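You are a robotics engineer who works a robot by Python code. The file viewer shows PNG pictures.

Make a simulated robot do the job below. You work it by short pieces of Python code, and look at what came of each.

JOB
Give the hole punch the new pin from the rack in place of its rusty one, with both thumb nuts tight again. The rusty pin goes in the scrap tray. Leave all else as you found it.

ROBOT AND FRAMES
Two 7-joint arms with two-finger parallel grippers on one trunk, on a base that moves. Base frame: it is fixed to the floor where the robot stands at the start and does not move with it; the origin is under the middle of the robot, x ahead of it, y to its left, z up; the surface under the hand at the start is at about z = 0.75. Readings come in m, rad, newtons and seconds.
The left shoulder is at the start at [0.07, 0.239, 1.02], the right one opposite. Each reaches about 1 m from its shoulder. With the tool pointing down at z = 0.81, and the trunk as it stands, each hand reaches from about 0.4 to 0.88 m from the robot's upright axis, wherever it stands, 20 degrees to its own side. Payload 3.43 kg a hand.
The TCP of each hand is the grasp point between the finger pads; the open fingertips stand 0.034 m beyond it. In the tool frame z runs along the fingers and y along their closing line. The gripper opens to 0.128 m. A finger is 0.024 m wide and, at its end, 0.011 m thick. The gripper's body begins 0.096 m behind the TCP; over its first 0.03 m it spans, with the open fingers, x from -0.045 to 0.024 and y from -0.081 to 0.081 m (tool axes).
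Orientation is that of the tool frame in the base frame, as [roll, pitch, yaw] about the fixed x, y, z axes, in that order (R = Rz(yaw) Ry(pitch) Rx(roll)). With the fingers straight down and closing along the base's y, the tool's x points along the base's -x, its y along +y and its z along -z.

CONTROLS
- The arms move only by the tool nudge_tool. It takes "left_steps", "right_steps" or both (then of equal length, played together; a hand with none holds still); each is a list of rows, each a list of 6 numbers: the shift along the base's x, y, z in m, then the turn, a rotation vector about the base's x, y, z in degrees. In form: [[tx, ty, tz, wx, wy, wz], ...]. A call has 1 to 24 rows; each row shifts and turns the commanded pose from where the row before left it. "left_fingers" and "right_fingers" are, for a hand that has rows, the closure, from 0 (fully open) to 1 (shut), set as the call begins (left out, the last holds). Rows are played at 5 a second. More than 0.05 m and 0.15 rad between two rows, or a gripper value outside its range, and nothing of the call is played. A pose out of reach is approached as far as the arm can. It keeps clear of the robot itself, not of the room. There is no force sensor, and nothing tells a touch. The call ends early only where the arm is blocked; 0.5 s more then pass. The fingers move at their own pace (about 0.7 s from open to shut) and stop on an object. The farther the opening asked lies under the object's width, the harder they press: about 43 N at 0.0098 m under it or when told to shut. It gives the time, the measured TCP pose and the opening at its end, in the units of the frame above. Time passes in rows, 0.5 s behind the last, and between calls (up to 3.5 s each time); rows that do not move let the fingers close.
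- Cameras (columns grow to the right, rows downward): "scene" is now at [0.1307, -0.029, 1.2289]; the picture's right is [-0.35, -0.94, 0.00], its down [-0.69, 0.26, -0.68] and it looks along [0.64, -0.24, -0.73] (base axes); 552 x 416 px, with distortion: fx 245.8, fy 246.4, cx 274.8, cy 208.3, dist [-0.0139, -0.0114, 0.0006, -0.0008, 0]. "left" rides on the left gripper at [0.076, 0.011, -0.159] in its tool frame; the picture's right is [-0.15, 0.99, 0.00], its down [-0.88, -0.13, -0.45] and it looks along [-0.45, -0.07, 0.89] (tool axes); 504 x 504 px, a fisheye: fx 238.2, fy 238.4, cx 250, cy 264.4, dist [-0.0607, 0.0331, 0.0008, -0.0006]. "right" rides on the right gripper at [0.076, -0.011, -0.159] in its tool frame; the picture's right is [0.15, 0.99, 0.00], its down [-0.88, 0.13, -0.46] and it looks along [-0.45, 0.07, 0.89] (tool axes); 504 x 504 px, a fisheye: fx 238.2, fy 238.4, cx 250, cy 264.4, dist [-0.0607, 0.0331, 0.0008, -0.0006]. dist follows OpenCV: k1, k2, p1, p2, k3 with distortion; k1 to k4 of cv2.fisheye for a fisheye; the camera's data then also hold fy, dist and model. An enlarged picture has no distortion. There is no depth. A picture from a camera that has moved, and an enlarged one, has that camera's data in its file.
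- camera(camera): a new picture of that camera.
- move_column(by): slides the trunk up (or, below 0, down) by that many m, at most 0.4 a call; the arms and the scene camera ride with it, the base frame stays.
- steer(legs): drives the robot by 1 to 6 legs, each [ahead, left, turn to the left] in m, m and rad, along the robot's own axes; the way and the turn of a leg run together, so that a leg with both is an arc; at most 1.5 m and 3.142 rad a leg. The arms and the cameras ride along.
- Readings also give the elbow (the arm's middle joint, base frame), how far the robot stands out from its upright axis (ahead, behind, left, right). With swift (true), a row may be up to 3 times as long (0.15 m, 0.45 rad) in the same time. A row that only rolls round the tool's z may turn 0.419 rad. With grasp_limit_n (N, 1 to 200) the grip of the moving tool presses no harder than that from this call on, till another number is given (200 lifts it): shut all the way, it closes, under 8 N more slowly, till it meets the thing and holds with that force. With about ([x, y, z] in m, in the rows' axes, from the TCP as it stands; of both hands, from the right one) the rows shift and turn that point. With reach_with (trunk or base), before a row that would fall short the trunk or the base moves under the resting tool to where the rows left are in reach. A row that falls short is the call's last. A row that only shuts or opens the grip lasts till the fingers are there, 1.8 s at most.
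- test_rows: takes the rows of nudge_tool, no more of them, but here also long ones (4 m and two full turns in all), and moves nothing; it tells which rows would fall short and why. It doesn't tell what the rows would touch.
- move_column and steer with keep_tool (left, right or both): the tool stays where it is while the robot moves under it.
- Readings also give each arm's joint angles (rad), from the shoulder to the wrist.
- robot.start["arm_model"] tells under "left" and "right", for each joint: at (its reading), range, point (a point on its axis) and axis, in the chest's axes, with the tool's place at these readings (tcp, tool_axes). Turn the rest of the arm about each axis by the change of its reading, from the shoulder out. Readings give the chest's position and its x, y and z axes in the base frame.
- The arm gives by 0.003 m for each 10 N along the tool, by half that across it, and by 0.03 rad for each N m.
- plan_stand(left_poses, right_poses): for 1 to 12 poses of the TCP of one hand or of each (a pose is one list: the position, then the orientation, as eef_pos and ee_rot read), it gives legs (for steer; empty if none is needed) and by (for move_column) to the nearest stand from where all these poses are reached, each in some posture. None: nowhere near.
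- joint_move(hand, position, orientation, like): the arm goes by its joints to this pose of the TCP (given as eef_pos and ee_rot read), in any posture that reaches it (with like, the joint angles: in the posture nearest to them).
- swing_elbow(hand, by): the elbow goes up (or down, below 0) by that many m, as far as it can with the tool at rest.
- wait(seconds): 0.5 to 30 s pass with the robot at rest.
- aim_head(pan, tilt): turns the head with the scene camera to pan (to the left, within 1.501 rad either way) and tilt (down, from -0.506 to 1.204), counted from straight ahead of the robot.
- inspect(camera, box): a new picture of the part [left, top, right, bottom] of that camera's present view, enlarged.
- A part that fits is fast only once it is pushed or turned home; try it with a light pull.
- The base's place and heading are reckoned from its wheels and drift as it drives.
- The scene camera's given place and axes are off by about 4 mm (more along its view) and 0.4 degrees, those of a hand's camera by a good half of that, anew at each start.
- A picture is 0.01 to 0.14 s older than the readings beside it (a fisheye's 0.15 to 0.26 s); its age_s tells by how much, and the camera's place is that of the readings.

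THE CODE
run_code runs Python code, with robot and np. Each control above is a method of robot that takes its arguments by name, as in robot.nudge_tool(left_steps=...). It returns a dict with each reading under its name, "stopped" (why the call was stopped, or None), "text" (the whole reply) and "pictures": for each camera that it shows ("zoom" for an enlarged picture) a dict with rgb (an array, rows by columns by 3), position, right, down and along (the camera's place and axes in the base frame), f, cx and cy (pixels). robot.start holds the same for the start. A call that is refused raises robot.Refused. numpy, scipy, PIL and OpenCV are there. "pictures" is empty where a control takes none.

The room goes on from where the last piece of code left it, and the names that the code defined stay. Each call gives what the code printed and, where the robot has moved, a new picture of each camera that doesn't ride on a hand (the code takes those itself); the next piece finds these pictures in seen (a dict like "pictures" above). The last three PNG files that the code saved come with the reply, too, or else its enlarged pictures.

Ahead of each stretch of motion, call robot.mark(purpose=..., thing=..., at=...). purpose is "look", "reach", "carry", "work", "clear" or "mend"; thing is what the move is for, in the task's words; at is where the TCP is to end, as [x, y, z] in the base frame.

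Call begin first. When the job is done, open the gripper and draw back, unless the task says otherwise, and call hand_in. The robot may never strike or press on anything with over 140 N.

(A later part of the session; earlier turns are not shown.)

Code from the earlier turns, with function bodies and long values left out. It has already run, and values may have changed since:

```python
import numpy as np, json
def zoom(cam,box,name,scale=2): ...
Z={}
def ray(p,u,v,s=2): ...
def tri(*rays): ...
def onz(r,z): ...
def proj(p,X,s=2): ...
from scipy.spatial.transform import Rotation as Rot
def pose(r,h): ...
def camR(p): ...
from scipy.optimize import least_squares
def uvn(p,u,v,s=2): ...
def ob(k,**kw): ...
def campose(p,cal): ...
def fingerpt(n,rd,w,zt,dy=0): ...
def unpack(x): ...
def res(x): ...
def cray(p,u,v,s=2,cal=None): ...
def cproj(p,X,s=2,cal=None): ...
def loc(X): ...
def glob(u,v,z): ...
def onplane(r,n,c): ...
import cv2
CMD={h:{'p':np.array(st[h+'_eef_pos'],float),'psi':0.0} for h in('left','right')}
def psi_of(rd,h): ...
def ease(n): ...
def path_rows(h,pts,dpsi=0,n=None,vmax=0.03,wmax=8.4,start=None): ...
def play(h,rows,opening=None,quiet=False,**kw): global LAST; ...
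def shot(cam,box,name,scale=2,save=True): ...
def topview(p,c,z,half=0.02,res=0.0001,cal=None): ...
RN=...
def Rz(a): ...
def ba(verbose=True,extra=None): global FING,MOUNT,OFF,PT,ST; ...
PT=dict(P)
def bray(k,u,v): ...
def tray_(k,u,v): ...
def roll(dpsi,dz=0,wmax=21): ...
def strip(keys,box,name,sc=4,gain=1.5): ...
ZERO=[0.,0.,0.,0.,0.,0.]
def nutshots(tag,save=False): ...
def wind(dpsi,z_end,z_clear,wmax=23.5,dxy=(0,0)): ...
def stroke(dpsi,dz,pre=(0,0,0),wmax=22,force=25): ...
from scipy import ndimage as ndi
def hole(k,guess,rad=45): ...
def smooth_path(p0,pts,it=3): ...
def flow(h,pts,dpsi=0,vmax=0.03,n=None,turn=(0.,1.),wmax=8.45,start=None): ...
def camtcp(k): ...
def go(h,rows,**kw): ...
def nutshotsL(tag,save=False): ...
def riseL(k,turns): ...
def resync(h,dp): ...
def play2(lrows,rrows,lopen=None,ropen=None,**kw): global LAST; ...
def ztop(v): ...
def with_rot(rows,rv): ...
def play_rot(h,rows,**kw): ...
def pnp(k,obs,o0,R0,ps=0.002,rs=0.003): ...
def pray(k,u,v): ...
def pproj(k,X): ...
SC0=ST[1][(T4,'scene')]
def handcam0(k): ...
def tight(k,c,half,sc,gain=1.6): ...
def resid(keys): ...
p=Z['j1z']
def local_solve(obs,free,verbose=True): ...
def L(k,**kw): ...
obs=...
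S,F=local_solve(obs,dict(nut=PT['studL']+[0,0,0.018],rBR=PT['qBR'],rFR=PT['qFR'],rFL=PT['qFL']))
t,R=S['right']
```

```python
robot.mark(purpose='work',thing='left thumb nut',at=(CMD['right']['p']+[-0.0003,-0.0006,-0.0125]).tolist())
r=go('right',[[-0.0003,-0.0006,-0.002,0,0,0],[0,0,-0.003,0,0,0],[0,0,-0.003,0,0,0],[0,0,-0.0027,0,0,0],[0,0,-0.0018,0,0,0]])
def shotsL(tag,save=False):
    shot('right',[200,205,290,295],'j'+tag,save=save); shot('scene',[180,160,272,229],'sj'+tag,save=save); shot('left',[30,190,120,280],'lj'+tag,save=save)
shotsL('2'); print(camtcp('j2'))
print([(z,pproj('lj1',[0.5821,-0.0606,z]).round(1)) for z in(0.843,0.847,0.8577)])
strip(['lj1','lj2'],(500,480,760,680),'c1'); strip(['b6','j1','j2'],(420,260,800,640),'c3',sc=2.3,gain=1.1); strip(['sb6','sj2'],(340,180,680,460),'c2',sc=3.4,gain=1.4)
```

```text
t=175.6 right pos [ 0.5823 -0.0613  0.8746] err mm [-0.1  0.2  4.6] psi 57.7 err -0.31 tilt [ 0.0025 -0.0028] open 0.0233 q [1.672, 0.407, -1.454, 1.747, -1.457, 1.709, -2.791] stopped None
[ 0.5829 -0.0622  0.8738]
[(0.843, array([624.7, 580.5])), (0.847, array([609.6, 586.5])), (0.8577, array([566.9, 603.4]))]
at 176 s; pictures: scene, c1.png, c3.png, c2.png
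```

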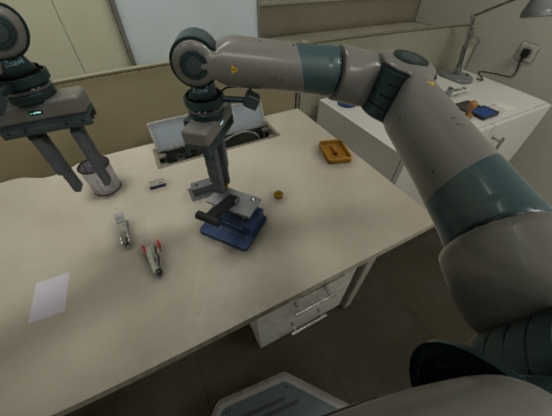

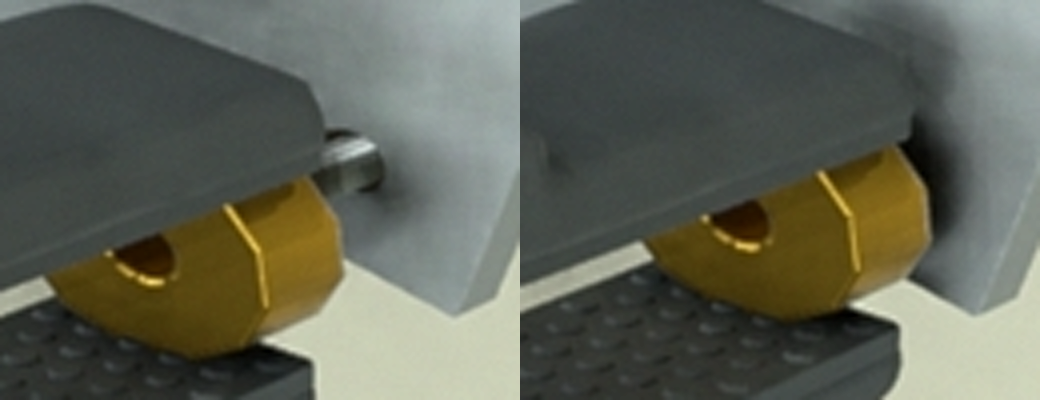

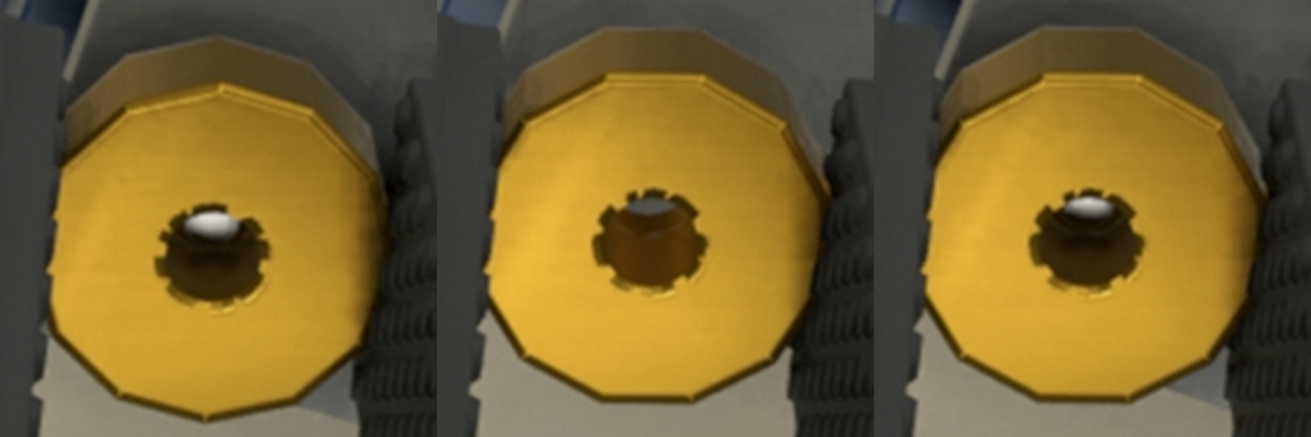

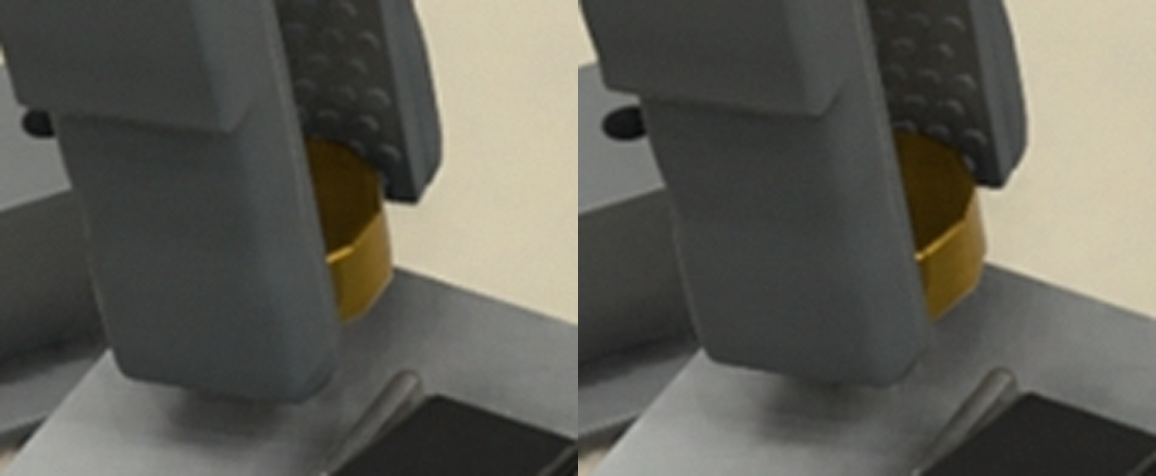

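```python
r=play('right',roll(-315,0.0005,wmax=20)); TT={'L':315}
shotsL('3'); print(camtcp('j3'))
hh=hole('lj3',(612,585),rad=50); print(hh)
strip(['lj2','lj3'],(500,480,760,680),'c1'); strip(['j2','j3'],(420,260,800,640),'c3',sc=2.6,gain=1.1)
```

```text
t=179.9 right pos [ 0.5839 -0.0608  0.8717] err mm [1.5 0.7 1.2] psi -257.3 err -0.11 tilt [ 0.0027 -0.0004] open 0.0233 q [1.93, 0.394, -1.81, 1.747, -1.265, 1.421, 2.641] stopped None
[ 0.582  -0.0616  0.8731]
[612.9361 585.5677]
at 180 s; pictures: scene, c1.png, c3.png
```

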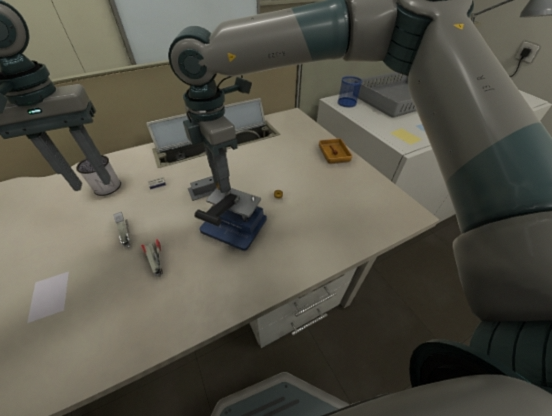

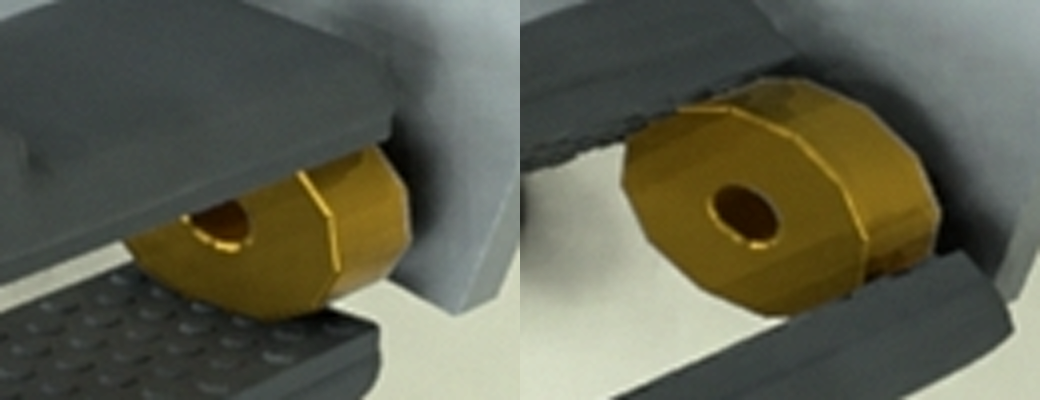

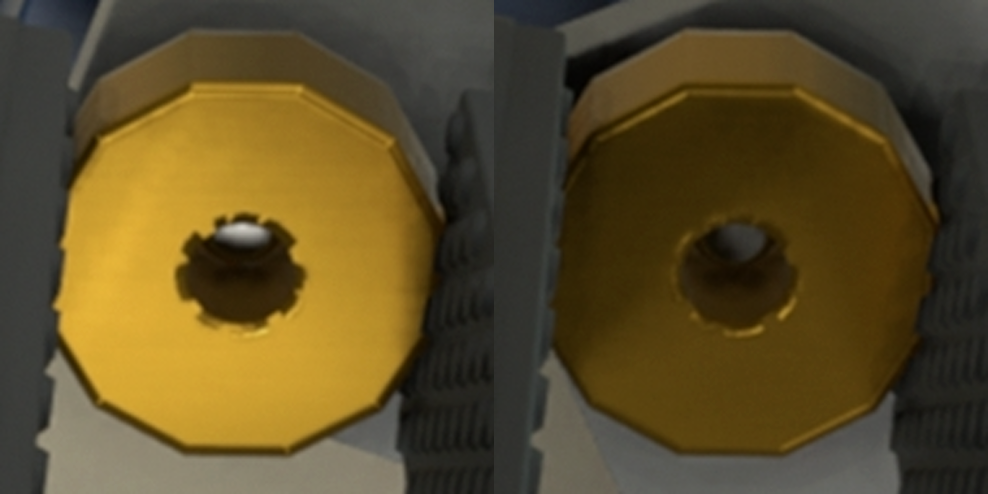

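```python
def nut_fit(k):
    """centre (tool frame, mm) and the 12-sided top's angle (deg, mod 30) in the right hand's picture k"""
    p=Z[k]; o,Rm=MOUNT['right']; z=0.0265
    g=np.arange(-0.018,0.018,0.0001); xx,yy=np.meshgrid(g,g)
    q=(np.stack([xx,yy,np.full_like(xx,z)],-1)-o)@Rm
    im=cv2.remap(p['rgb'],(p['cx']+p['f']*q[...,0]/q[...,2]).astype('f4'),(p['cy']+p['f']*q[...,1]/q[...,2]).astype('f4'),cv2.INTER_CUBIC).astype(float)
    s=ndi.gaussian_filter((im[...,0]-im[...,2])/(im[...,0]+im[...,2]+10),1.0); gy,gx=np.gradient(s)
    def score(cx,cy,a,r):
        tot=0
        for j in range(12):
            th=np.radians(a+30*j); n=np.array([np.cos(th),np.sin(th)])
            if n[0]>-0.3 or abs(n[1])>0.88: continue
            tt=np.linspace(-2.8,2.8,15); P_=np.array([cx,cy])+n*r+np.outer(tt,[-n[1],n[0]]); ij=[(P_[:,1]+18)*10,(P_[:,0]+18)*10]
            tot+=-(ndi.map_coordinates(gx,ij,order=1)*n[0]+ndi.map_coordinates(gy,ij,order=1)*n[1]).mean()
        return tot
    m=ndi.binary_opening(s>0.4,iterations=2); lab,n=ndi.label(m); m=lab==(np.argmax(np.bincount(lab.ravel())[1:])+1); m=ndi.binary_fill_holes(m)
    cs=max(cv2.findContours(m.astype('u1'),cv2.RETR_EXTERNAL,cv2.CHAIN_APPROX_NONE)[0],key=len)[:,0,:]/10-18
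    c0=np.array([cs[:,0].min()+12.8,(cs[:,1].min()+cs[:,1].max())/2]); e=cs[(cs[:,0]<c0[0]-5)&(np.abs(cs[:,1]-c0[1])<10)]
    def f(x):
        d=e-x[:2]; ang=(np.degrees(np.arctan2(d[:,1],d[:,0]))-x[2]+15)%30-15
        return np.r_[np.linalg.norm(d,axis=1)*np.cos(np.radians(ang))-x[3],(x[3]-12.56)*3]
    best=min((least_squares(f,[c0[0],c0[1],a,12.56],loss='soft_l1',f_scale=0.1) for a in range(0,30,5)),key=lambda s_:s_.cost)
    return best.x[:2].round(1),round(float(best.x[2]%30),1),round(float(best.cost),2)
for k in('a2','a3','a4','a7','a10','b2','b3','b6','j1','j2','j3'): print(k,nut_fit(k))
def heightL(k):
    hh=hole(k,(618,583),rad=40)
    if hh is None: return None
    a=pproj('lj1',[0.5821,-0.0606,0.843]); b=pproj('lj1',[0.5821,-0.0606,0.847]); return round(float((hh-a)@(b-a)/((b-a)@(b-a))*4),2)
print(heightL('lj3'))
cnt=3; c=CMD['right']['p']
robot.mark(purpose='work',thing='left thumb nut',at=[float(c[0]),float(c[1]),0.868])
for i in range(3):
    top=0.8472-TT['L']/360*0.001
    r=play('right',wind(315,top+0.0252,0.8770),opening=0.031,quiet=True)
    if r['stopped']: break
    shot('right',[200,205,290,295],'jw',save=False); a0=nut_fit('jw')
    r=stroke(-315,-0.0012); TT['L']+=315; cnt+=1; shotsL(str(cnt)); a1=nut_fit('j%d'%cnt); hgt=heightL('lj%d'%cnt)
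    print('turns',round(TT['L']/360,2),'height',hgt,a0,a1)
    if r['stopped'] or abs((a1[1]-a0[1]+15)%30-15)>5 or r['right_opening']>0.024 or hgt is None or abs(hgt-(4.1-TT['L']/360))>0.8: break
strip(['lj3','lj%d'%cnt],(500,480,760,680),'c1'); strip(['j3','j%d'%cnt],(420,260,800,640),'c3',sc=2.6,gain=1.3); strip(['sj1','sj%d'%cnt],(150,200,1100,830),'c2',sc=1.5,gain=1.2)
```

```text
a2 (array([ 1.5, -0.3]), 1.4, 0.13)
a3 (array([-0.2, -0.1]), 1.5, 0.12)
a4 (array([-0.3, -0.1]), 1.6, 0.13)
a7 (array([-0.2, -0.1]), 6.8, 0.12)
a10 (array([ 0.3, -0.2]), 22.0, 0.16)
b2 (array([1.5, 0.2]), 21.4, 0.15)
b3 (array([ 0.6, -0. ]), 21.5, 0.11)
b6 (array([-0.8,  0. ]), 8.7, 0.11)
j1 (array([ 0.2, -0.1]), 22.5, 0.14)
j2 (array([ 0.3, -0.1]), 22.5, 0.14)
j3 (array([ 0.3, -0.1]), 22.7, 0.14)
3.15
t=189.2 right pos [ 0.5812 -0.0609  0.8696] err mm [-1.2  0.6 -0.7] psi -257.3 err -0.28 tilt [ 0.0053 -0.0029] open 0.0234 q [1.908, 0.396, -1.785, 1.747, -1.285, 1.44, 2.653] stopped None
turns 1.75 height 2.69 (array([-0.3, -0.3]), 7.4, 0.09) (array([0. , 0.1]), 7.4, 0.08)
t=198.2 right pos [ 0.583  -0.062   0.8677] err mm [ 0.6 -0.5 -1.7] psi -257.3 err -0.74 tilt [ 0.0008 -0.0009] open 0.0232 q [1.888, 0.4, -1.759, 1.749, -1.3, 1.461, 2.667] stopped None
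turns 2.62 height 1.67 (array([ 0. , -0.6]), 22.4, 0.08) (array([-0.7,  0.1]), 22.8, 0.1)
t=207.2 right pos [ 0.5835 -0.0612  0.8668] err mm [ 1.1  0.3 -1.8] psi -257.3 err -0.79 tilt [ 0.0032 -0.0024] open 0.0234 q [1.847, 0.405, -1.709, 1.749, -1.335, 1.503, 2.679] stopped None
turns 3.5 height 0.7 (array([-0.2, -1.1]), 8.1, 0.09) (array([-0.9,  0.1]), 7.9, 0.07)
at 207 s; pictures: scene, c1.png, c3.png, c2.png
```

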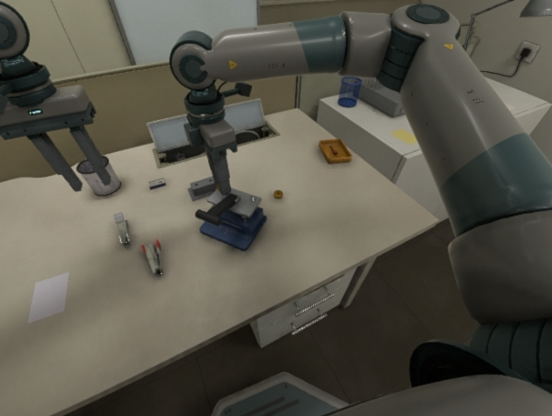

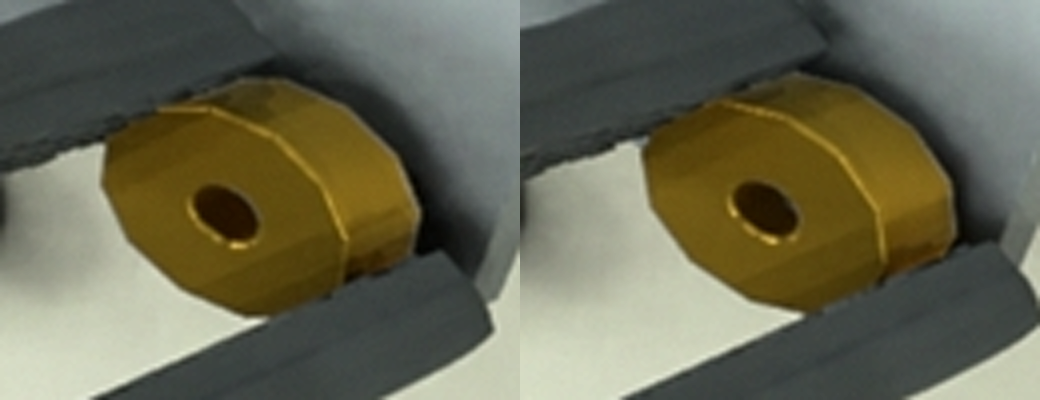

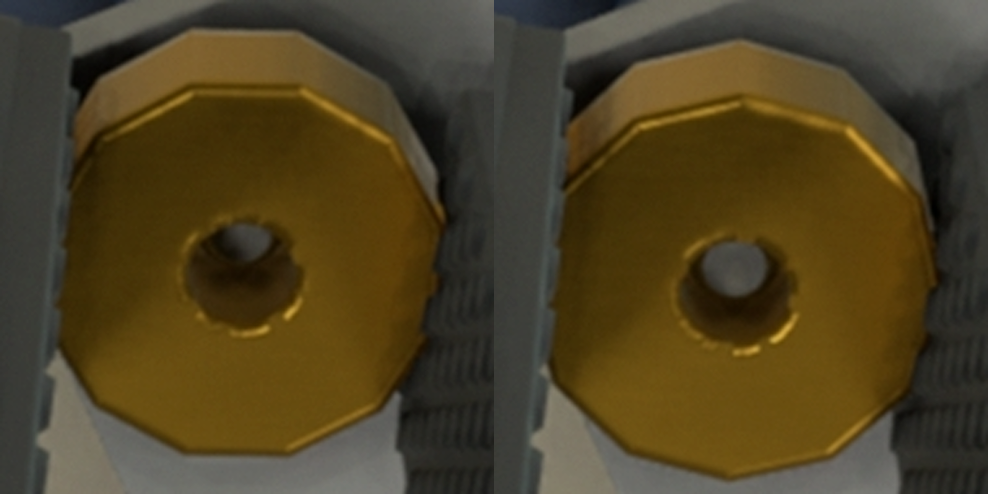

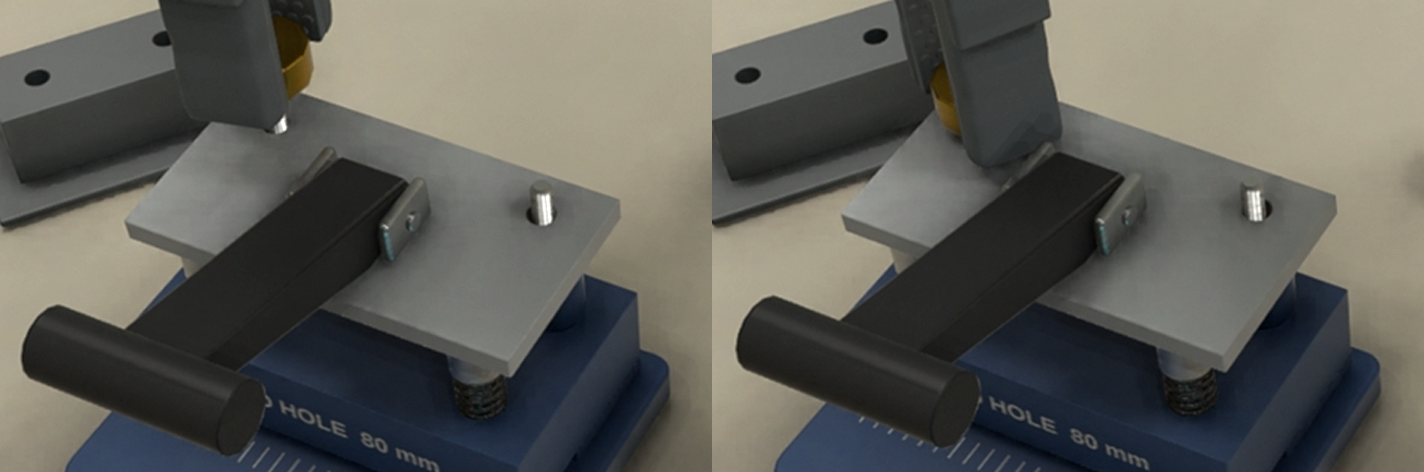

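```python
r=play('right',wind(315,0.8437+0.0262,0.8772),opening=0.030,quiet=True)
shot('right',[200,205,290,295],'jw',save=False); A0=nut_fit('jw'); print(A0)
rows=[ZERO]+[[0,0,-0.00008,0,0,-a] for a in(5,11,17,21,21,21,21,19,16,13,10,8,7,5)]
r=play('right',rows,opening=0.0,grasp_limit_n=25); ft=195; cnt+=1; shotsL(str(cnt)); print(nut_fit('j%d'%cnt),heightL('lj%d'%cnt))
strip(['lj6','lj%d'%cnt],(500,480,760,680),'c1'); strip(['jw','j%d'%cnt],(420,260,800,640),'c3',sc=2.6,gain=1.3); strip(['sj6','sj%d'%cnt],(150,200,1100,830),'c2',sc=1.5,gain=1.2)
```

```text
(array([-0.3, -1.2]), 21.9, 0.1)
t=215.3 right pos [ 0.5833 -0.0619  0.8684] err mm [ 0.9 -0.4 -0.4] psi -137.3 err -0.19 tilt [0.0011 0.0018] open 0.0233 q [1.738, 0.414, -1.548, 1.747, -1.408, 1.63, 0.599] stopped None
(array([-0.3,  0. ]), 22.8, 0.12) None
at 215 s; pictures: scene, c1.png, c3.png, c2.png
```

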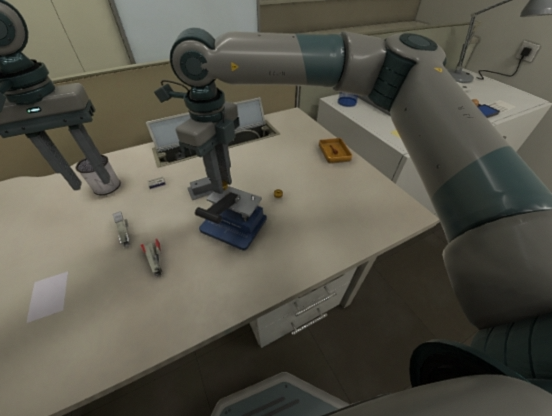

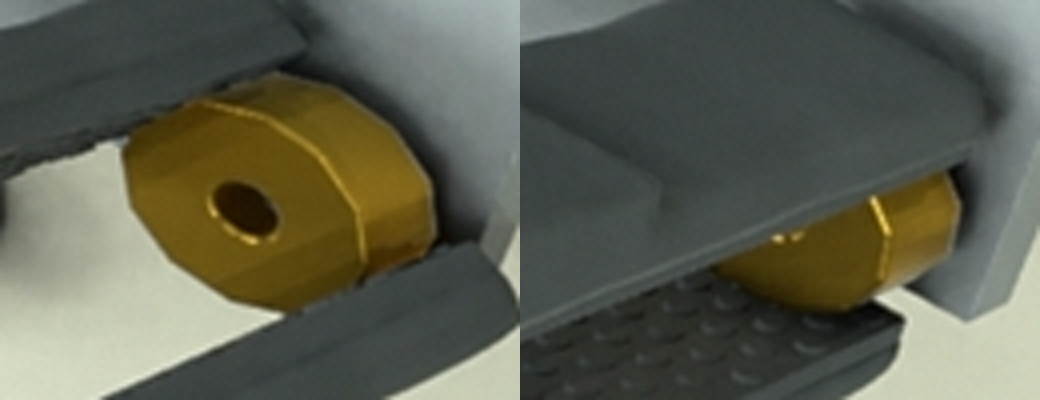

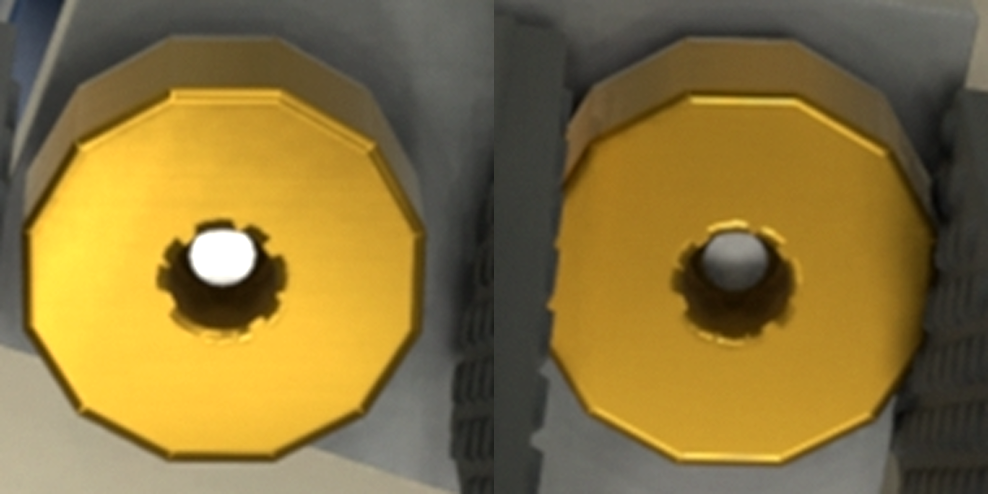

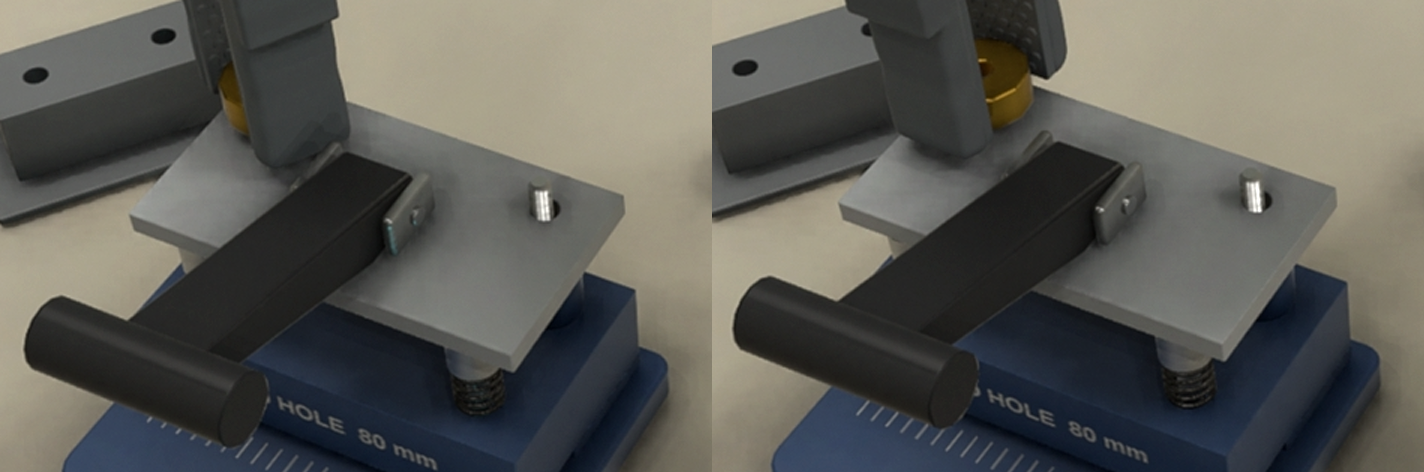

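```python
def punch_shift(k,ref):
    """shift of the punch's scale against the rack in two scene pictures of the same box, px"""
    out=[]
    for (x0,y0,x1,y1) in((260,700,700,830),(860,560,1060,760),(90,270,260,500)):
        a,b=[cv2.cvtColor(Z[q]['rgb'],cv2.COLOR_RGB2GRAY)[y0//2:y1//2,x0//2:x1//2].astype('f4') for q in(ref,k)]
        w_=cv2.createHanningWindow(a.shape[::-1],cv2.CV_32F); out.append(np.array(cv2.phaseCorrelate(a,b,w_)[0])*2)
    return np.round([out[0]-out[2],out[1]-out[2]],1).tolist()
for i in range(4):
    r=play('right',[[0,0,0,0,0,-a] for a in(6,8,7,4)]); ft+=25; cnt+=1; shotsL(str(cnt)); A=nut_fit('j%d'%cnt)
    e=(psi_of(r,'right')-CMD['right']['psi']+180)%360-180; ps=punch_shift('sj%d'%cnt,'sj7')
    print(ft,A,ps)
    if r['stopped'] or abs((A[1]-22.8+15)%30-15)>2 or r['right_opening']>0.0239 or e>0.6 or np.abs(ps).max()>5: break
strip(['lj7','lj%d'%cnt],(500,480,760,680),'c1'); strip(['j7','j%d'%cnt],(420,260,800,640),'c3',sc=2.6,gain=1.3); strip(['sj7','sj%d'%cnt],(150,200,1100,830),'c2',sc=1.5,gain=1.2)
```

```text
t=216.5 right pos [ 0.5833 -0.0618  0.8683] err mm [ 0.9 -0.3 -0.5] psi -162.3 err -0.11 tilt [ 0.0008 -0.0025] open 0.0233 q [1.752, 0.412, -1.567, 1.747, -1.4, 1.616, 1.031] stopped None
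220 (array([-0.4,  0. ]), 22.7, 0.1) [[1.0, 0.2], [-0.3, 0.2]]
t=217.7 right pos [ 0.5834 -0.0617  0.8683] err mm [ 1.  -0.2 -0.5] psi -187.3 err -0.09 tilt [ 0.0004 -0.0047] open 0.0233 q [1.77, 0.41, -1.599, 1.747, -1.389, 1.59, 1.463] stopped None
245 (array([-0.4,  0. ]), 22.5, 0.1) [[0.3, -0.2], [-2.9, 0.1]]
t=219.1 right pos [ 0.5833 -0.0617  0.8682] err mm [ 0.9 -0.2 -0.6] psi -212.3 err -0.07 tilt [ 0.0014 -0.0016] open 0.0233 q [1.784, 0.412, -1.621, 1.747, -1.379, 1.573, 1.895] stopped None
270 (array([-0.3,  0. ]), 21.4, 0.09) [[0.2, -0.1], [-2.8, -0.1]]
t=220.3 right pos [ 0.5831 -0.0616  0.8681] err mm [ 0.7 -0.1 -0.7] psi -237.3 err 0.52 tilt [ 0.0017 -0.0037] open 0.0233 q [1.801, 0.41, -1.644, 1.751, -1.368, 1.553, 2.323] stopped None
295 (array([-0.2,  0. ]), 20.6, 0.09) [[0.3, 0.1], [-2.6, 0.0]]
at 220 s; pictures: scene, c1.png, c3.png, c2.png
```

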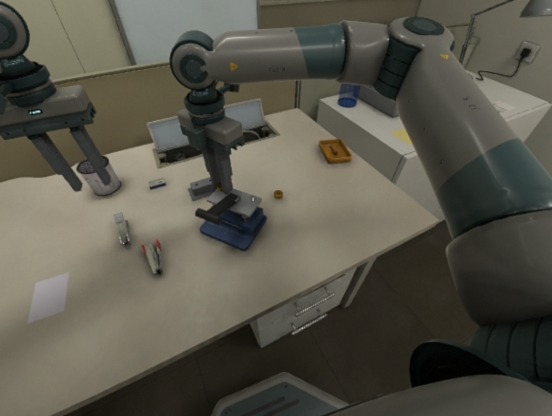

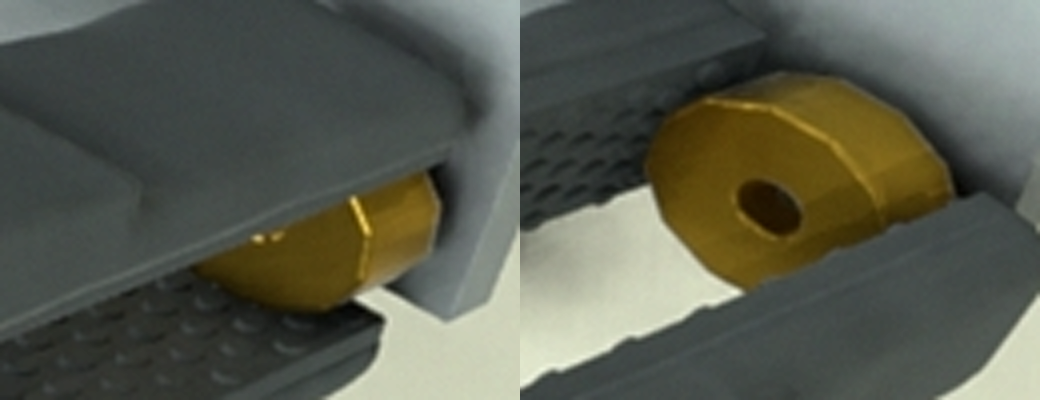

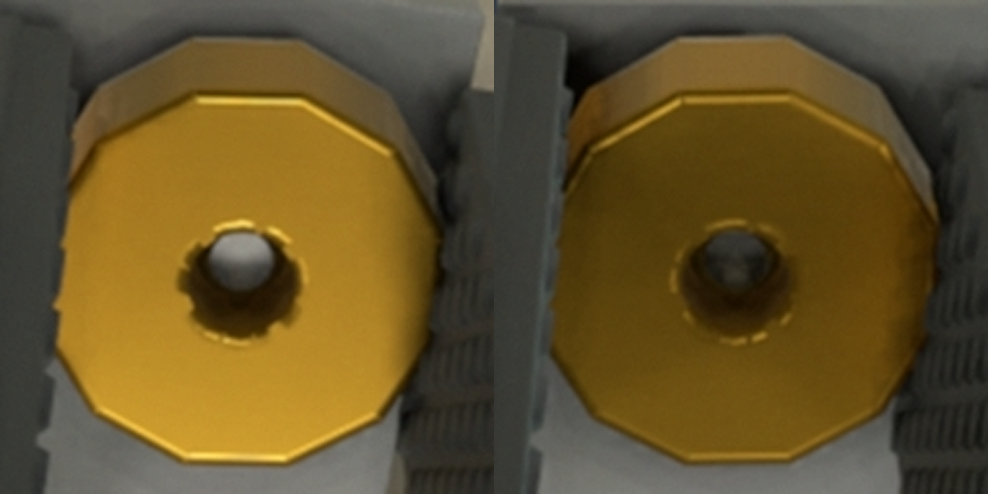

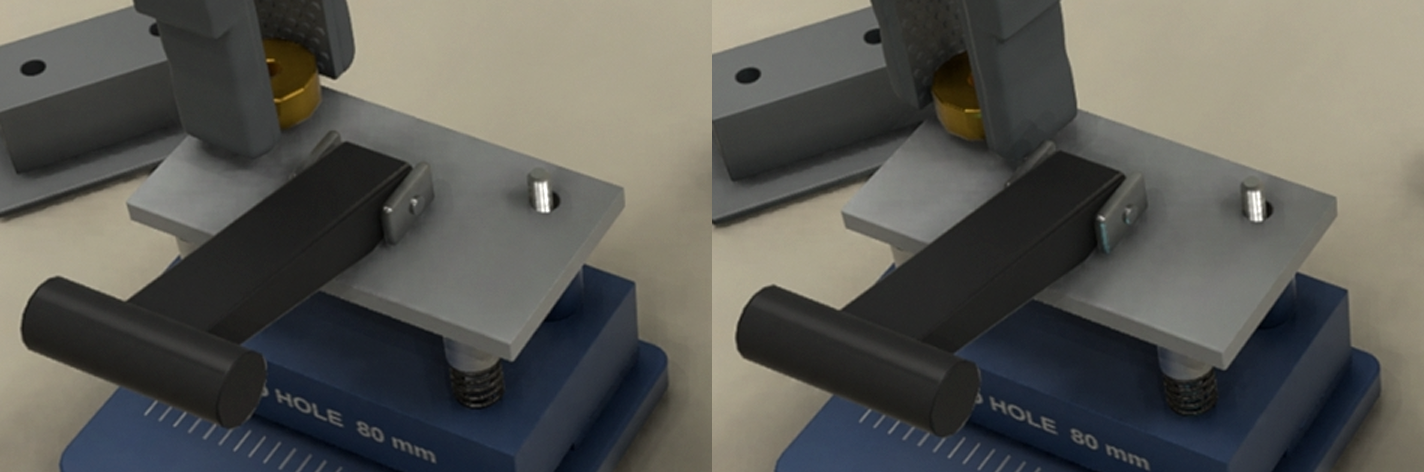

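```python
r=play('right',[[0,0,0,0,0,-a] for a in(4,6,5,3)]); ft+=18; cnt+=1; shotsL(str(cnt)); A=nut_fit('j%d'%cnt)
print(ft,A,punch_shift('sj%d'%cnt,'sj7'),'nut angle in base',psi_of(r,'right')-360-A[1],'at first',psi_of(Z['b2']['rd'],'right')-360-nut_fit('b2')[1])
strip(['b2','j11','j%d'%cnt],(420,260,800,640),'c3',sc=2.3,gain=1.6); strip(['sb2','sj%d'%cnt],(150,200,1100,830),'c2',sc=1.5,gain=1.2)
```

```text
t=221.5 right pos [ 0.5831 -0.0614  0.8681] err mm [ 0.7  0.1 -0.7] psi -255.3 err 0.36 tilt [ 0.006  -0.0046] open 0.0234 q [1.829, 0.407, -1.679, 1.749, -1.349, 1.527, 2.632] stopped None
313 (array([-0.1,  0.1]), 19.9, 0.08) [[-0.1, -0.2], [-2.0, -0.1]] nut angle in base -274.84287960311167 at first -263.96699122828585
at 221 s; pictures: scene, c3.png, c2.png
```

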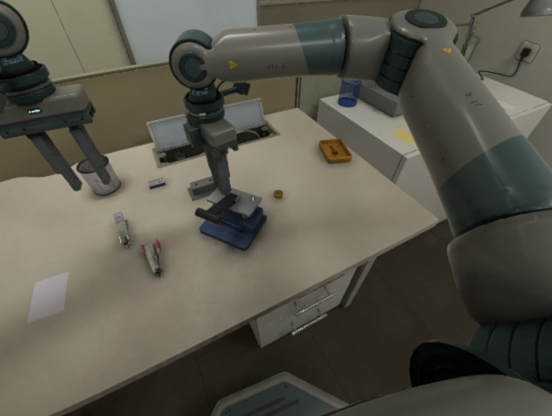

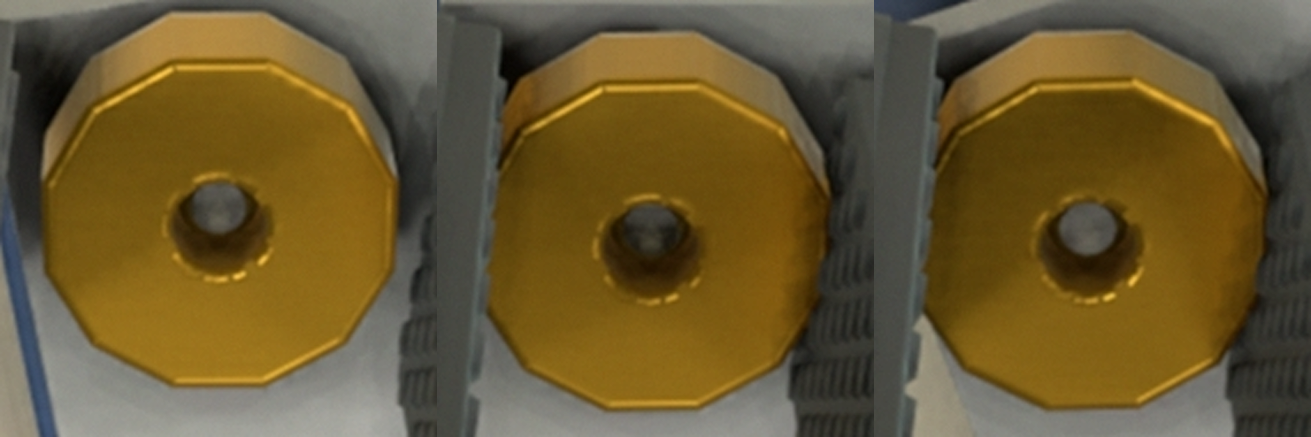

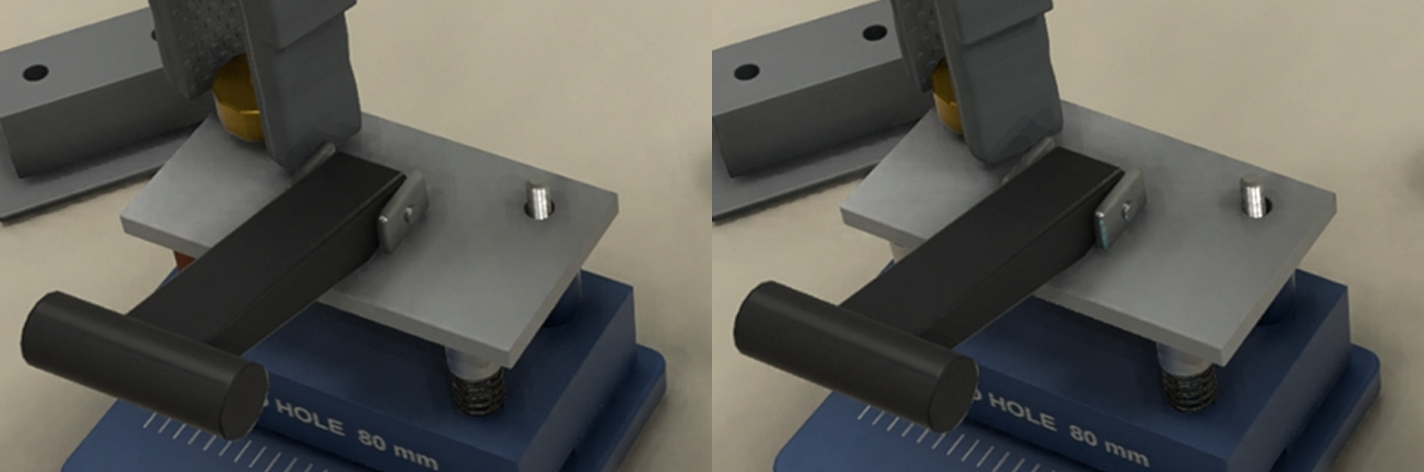

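```python
def edge_yaw(k,z=0.040):
    p=Z[k]; o,Rm=MOUNT['right']; g=cv2.cvtColor(p['rgb'],cv2.COLOR_RGB2GRAY)
    g=cv2.normalize(cv2.GaussianBlur(g,(0,0),0.8),None,0,255,cv2.NORM_MINMAX)
    segs=cv2.createLineSegmentDetector().detect(g)[0]; out=[]
    ps=p['cmd']['right'][1]
    for x1,y1,x2,y2 in segs.reshape(-1,4):
        if np.hypot(x2-x1,y2-y1)<45: continue
        a=onz(tray_(k,2*x1+.5,2*y1+.5),z); b=onz(tray_(k,2*x2+.5,2*y2+.5),z); d=b-a
        ang=ps-np.degrees(np.arctan2(d[1],d[0])); e=(44.2-ang+45)%90-45
        if abs(e)<2.5: out.append((round(float(e),2),int(np.hypot(x2-x1,y2-y1))))
    return out
for k in['b2','j3','j4','j5','j6']+['j%d'%i for i in range(7,13)]:
    print(k,round(Z[k]['cmd']['right'][1],1),edge_yaw(k),'| read',round((psi_of(Z[k]['rd'],'right')-Z[k]['cmd']['right'][1]+180)%360-180,2),'cam',round((np.degrees(np.arctan2(*(-(camR(Z[k])@RN['right'].T)[[1,0],0])))-Z[k]['cmd']['right'][1]+180)%360-180,2))
```

```text
b2 -242.3 [(-1.37, 304), (-1.44, 190), (-1.33, 140), (-1.34, 73), (-1.33, 174), (-1.66, 90), (-1.52, 83), (-1.49, 45), (-1.56, 122), (-1.29, 305), (-0.7, 56), (-1.09, 64)] | read -0.27 cam -0.25
j3 -257.3 [(1.28, 47), (0.82, 292), (1.48, 64), (1.2, 88), (0.74, 66), (0.95, 110), (1.05, 95), (0.19, 88), (1.07, 256), (0.79, 93), (1.1, 110), (1.08, 58)] | read -0.11 cam 0.0
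j4 -257.3 [(1.0, 64), (0.8, 289), (1.39, 59), (1.46, 95), (0.68, 68), (0.67, 114), (0.79, 101), (0.48, 103), (0.84, 261), (0.98, 61), (0.97, 102), (0.61, 114), (0.77, 52)] | read -0.28 cam -0.29
j5 -257.3 [(0.98, 62), (0.78, 293), (1.2, 62), (0.66, 64), (0.82, 114), (0.85, 112), (0.44, 98), (0.91, 48), (0.82, 274), (1.07, 48), (0.87, 59), (0.86, 100), (0.83, 98), (0.76, 51)] | read -0.74 cam -0.6
j6 -257.3 [(1.0, 67), (1.07, 287), (1.43, 63), (0.73, 48), (1.14, 123), (1.06, 120), (0.77, 99), (1.87, 62), (1.1, 282), (1.18, 97), (1.08, 118), (1.14, 51), (1.16, 53)] | read -0.79 cam -0.62
j7 -137.3 [(2.22, 239), (2.06, 340), (-0.56, 60), (2.15, 107), (-1.24, 95), (2.34, 155), (1.99, 156), (1.78, 47), (2.11, 149), (2.24, 85), (1.49, 68), (2.09, 49)] | read -0.19 cam -0.2
j8 -162.3 [(1.96, 70), (1.81, 140), (2.37, 62), (1.93, 155), (1.73, 139), (1.89, 49), (1.39, 103), (1.76, 116), (1.79, 164), (1.77, 52), (1.93, 81), (1.85, 86), (1.97, 163), (1.76, 106), (1.87, 161), (1.75, 132), (1.51, 91), (1.82, 65)] | read -0.11 cam -0.0
j9 -187.3 [(1.8, 101), (1.32, 95), (1.32, 90), (1.18, 124), (0.59, 56), (1.08, 80), (1.27, 243), (1.28, 62), (1.14, 293), (1.31, 194), (1.38, 89), (1.3, 236), (0.23, 83), (0.92, 161), (1.03, 174), (1.19, 154), (1.17, 187), (1.14, 69), (1.0, 77)] | read -0.09 cam -0.0
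j10 -212.3 [(2.28, 63), (1.25, 271), (1.4, 52), (1.2, 127), (1.27, 138), (1.02, 250), (-1.2, 64), (0.86, 109), (1.76, 58), (1.31, 195), (1.3, 278), (1.54, 136), (0.79, 71), (1.3, 108), (1.32, 155), (1.2, 59), (1.29, 61), (1.03, 63), (1.17, 145), (1.99, 46), (1.25, 96), (1.3, 86)] | read -0.07 cam -0.1
j11 -237.3 [(2.49, 105)] | read 0.52 cam 0.54
j12 -255.3 [(2.02, 297), (2.28, 75), (2.02, 81), (1.75, 126), (1.94, 99), (1.81, 111), (1.83, 298), (2.08, 105), (2.13, 52), (1.78, 117), (1.91, 55)] | read 0.36 cam 0.46
at 221 s; pictures: none, as the robot has not moved
```

```python
r=go('right',[[0,0,0,0,0,-a] for a in(3,5,4,2)]); ft+=14; cnt+=1; shotsL(str(cnt)); A=nut_fit('j%d'%cnt)
def ey(k):
    e=np.array(edge_yaw(k)); return round(float(np.average(e[:,0],weights=e[:,1]**2)),2) if len(e) else None
print(ft,A,punch_shift('sj%d'%cnt,'sj7'),punch_shift('sj%d'%cnt,'sj12'),ey('j12'),ey('j%d'%cnt))
strip(['j12','j%d'%cnt],(420,260,800,640),'c3',sc=2.3,gain=1.6); strip(['sj12','sj%d'%cnt],(150,200,1100,830),'c2',sc=1.5,gain=1.2)
```

```text
t=222.8 right pos [ 0.5827 -0.0605  0.8676] err mm [ 0.3  1.  -1.2] psi -269.3 err 0.09 tilt [0.0046 0.0011] open 0.0241 q [1.838, 0.408, -1.693, 1.751, -1.34, 1.51, 2.878] stopped None
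327 (array([1.1, 0. ]), 11.5, 0.08) [[1.3, 0.2], [-1.2, 0.5]] [[1.2, 0.3], [0.3, 0.7]] 1.92 0.84
at 223 s; pictures: scene, c3.png, c2.png
```

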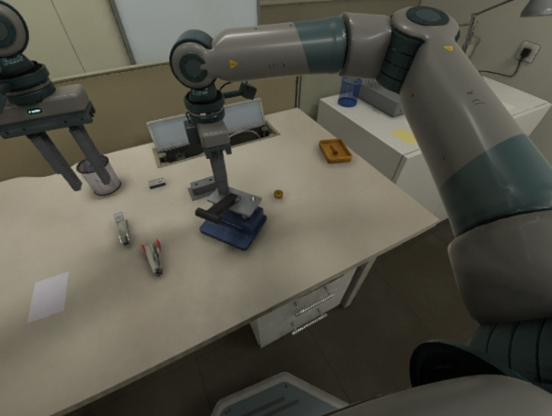

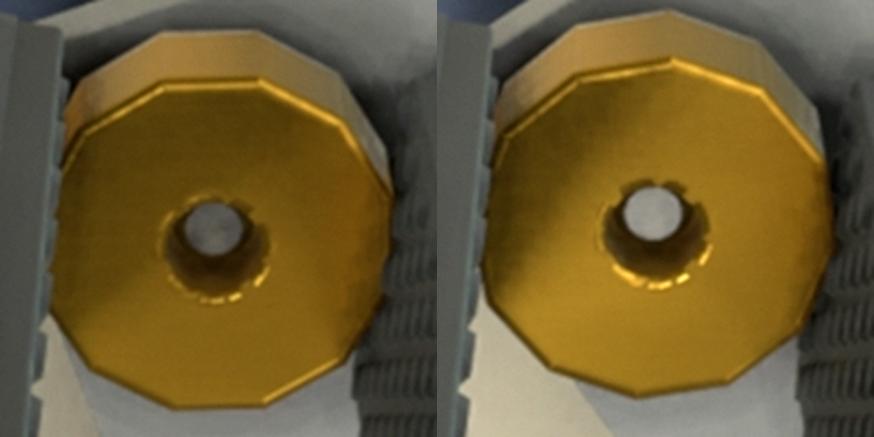

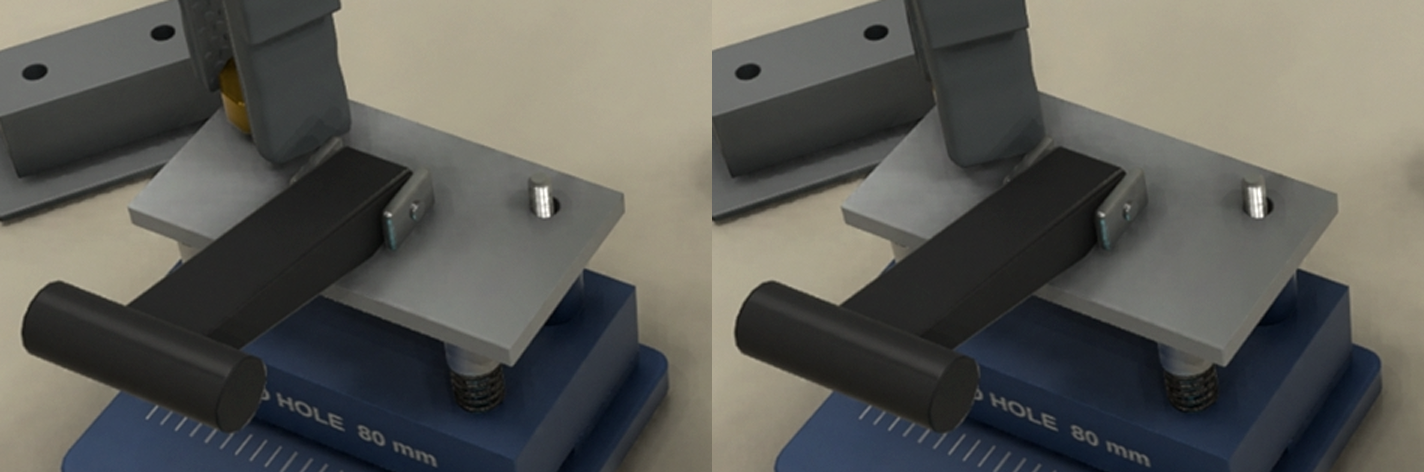

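```python
c=CMD['right']['p'].copy(); PR=PT['parkR'].copy()
tg=np.array([PR[0]+0.0002,PR[1]-0.0002,0.815])
rows=[ZERO]+flow('right',[c+[0,0,0.035],[0.586,-0.12,0.90],[tg[0],tg[1]+0.004,0.875],tg],dpsi=-113.3-CMD['right']['psi'],n=22,turn=(0.1,1))
A=np.array(rows); print(np.abs(A).max(0)); print(np.hstack([np.array([loc(q-[0,0,0.034]) for q in c+np.cumsum(A[:,:3],0)]),CMD['right']['psi']+np.cumsum(A[:,5:],0)]).round(0)[:14])
robot.mark(purpose='reach',thing='right thumb nut',at=[float(tg[0]),float(tg[1]),0.790])
r=go('right',rows,opening=0.030)
shot('right',[200,190,290,280],'k1'); shot('scene',[180,160,272,229],'sk1'); shot('left',[30,190,120,280],'lk1'); print(camtcp('k1'))
```

```text
[0.0008 0.0152 0.0115 0.     0.     8.1675]
[[  40.   -1.   85. -269.]
 [  40.   -1.   86. -269.]
 [  40.   -1.   89. -269.]
 [  40.   -1.   95. -265.]
 [  39.   -1.  102. -257.]
 [  38.   -3.  111. -248.]
 [  32.  -10.  117. -240.]
 [  23.  -19.  118. -232.]
 [  14.  -30.  117. -224.]
 [   5.  -41.  115. -216.]
 [  -5.  -52.  112. -208.]
 [ -15.  -64.  108. -199.]
 [ -26.  -75.  103. -191.]
 [ -35.  -85.   98. -183.]]
t=228.3 right pos [ 0.5899 -0.2056  0.8128] err mm [ 0.8 -0.5 -2.2] psi -113.3 err -0.47 tilt [-0.0045 -0.0013] open 0.0305 q [1.634, 0.716, -1.567, 1.848, -1.515, 1.602, -0.023] stopped None
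[ 0.5888 -0.2055  0.8138]
at 228 s; pictures: scene, k1.png, sk1.png, lk1.png
```

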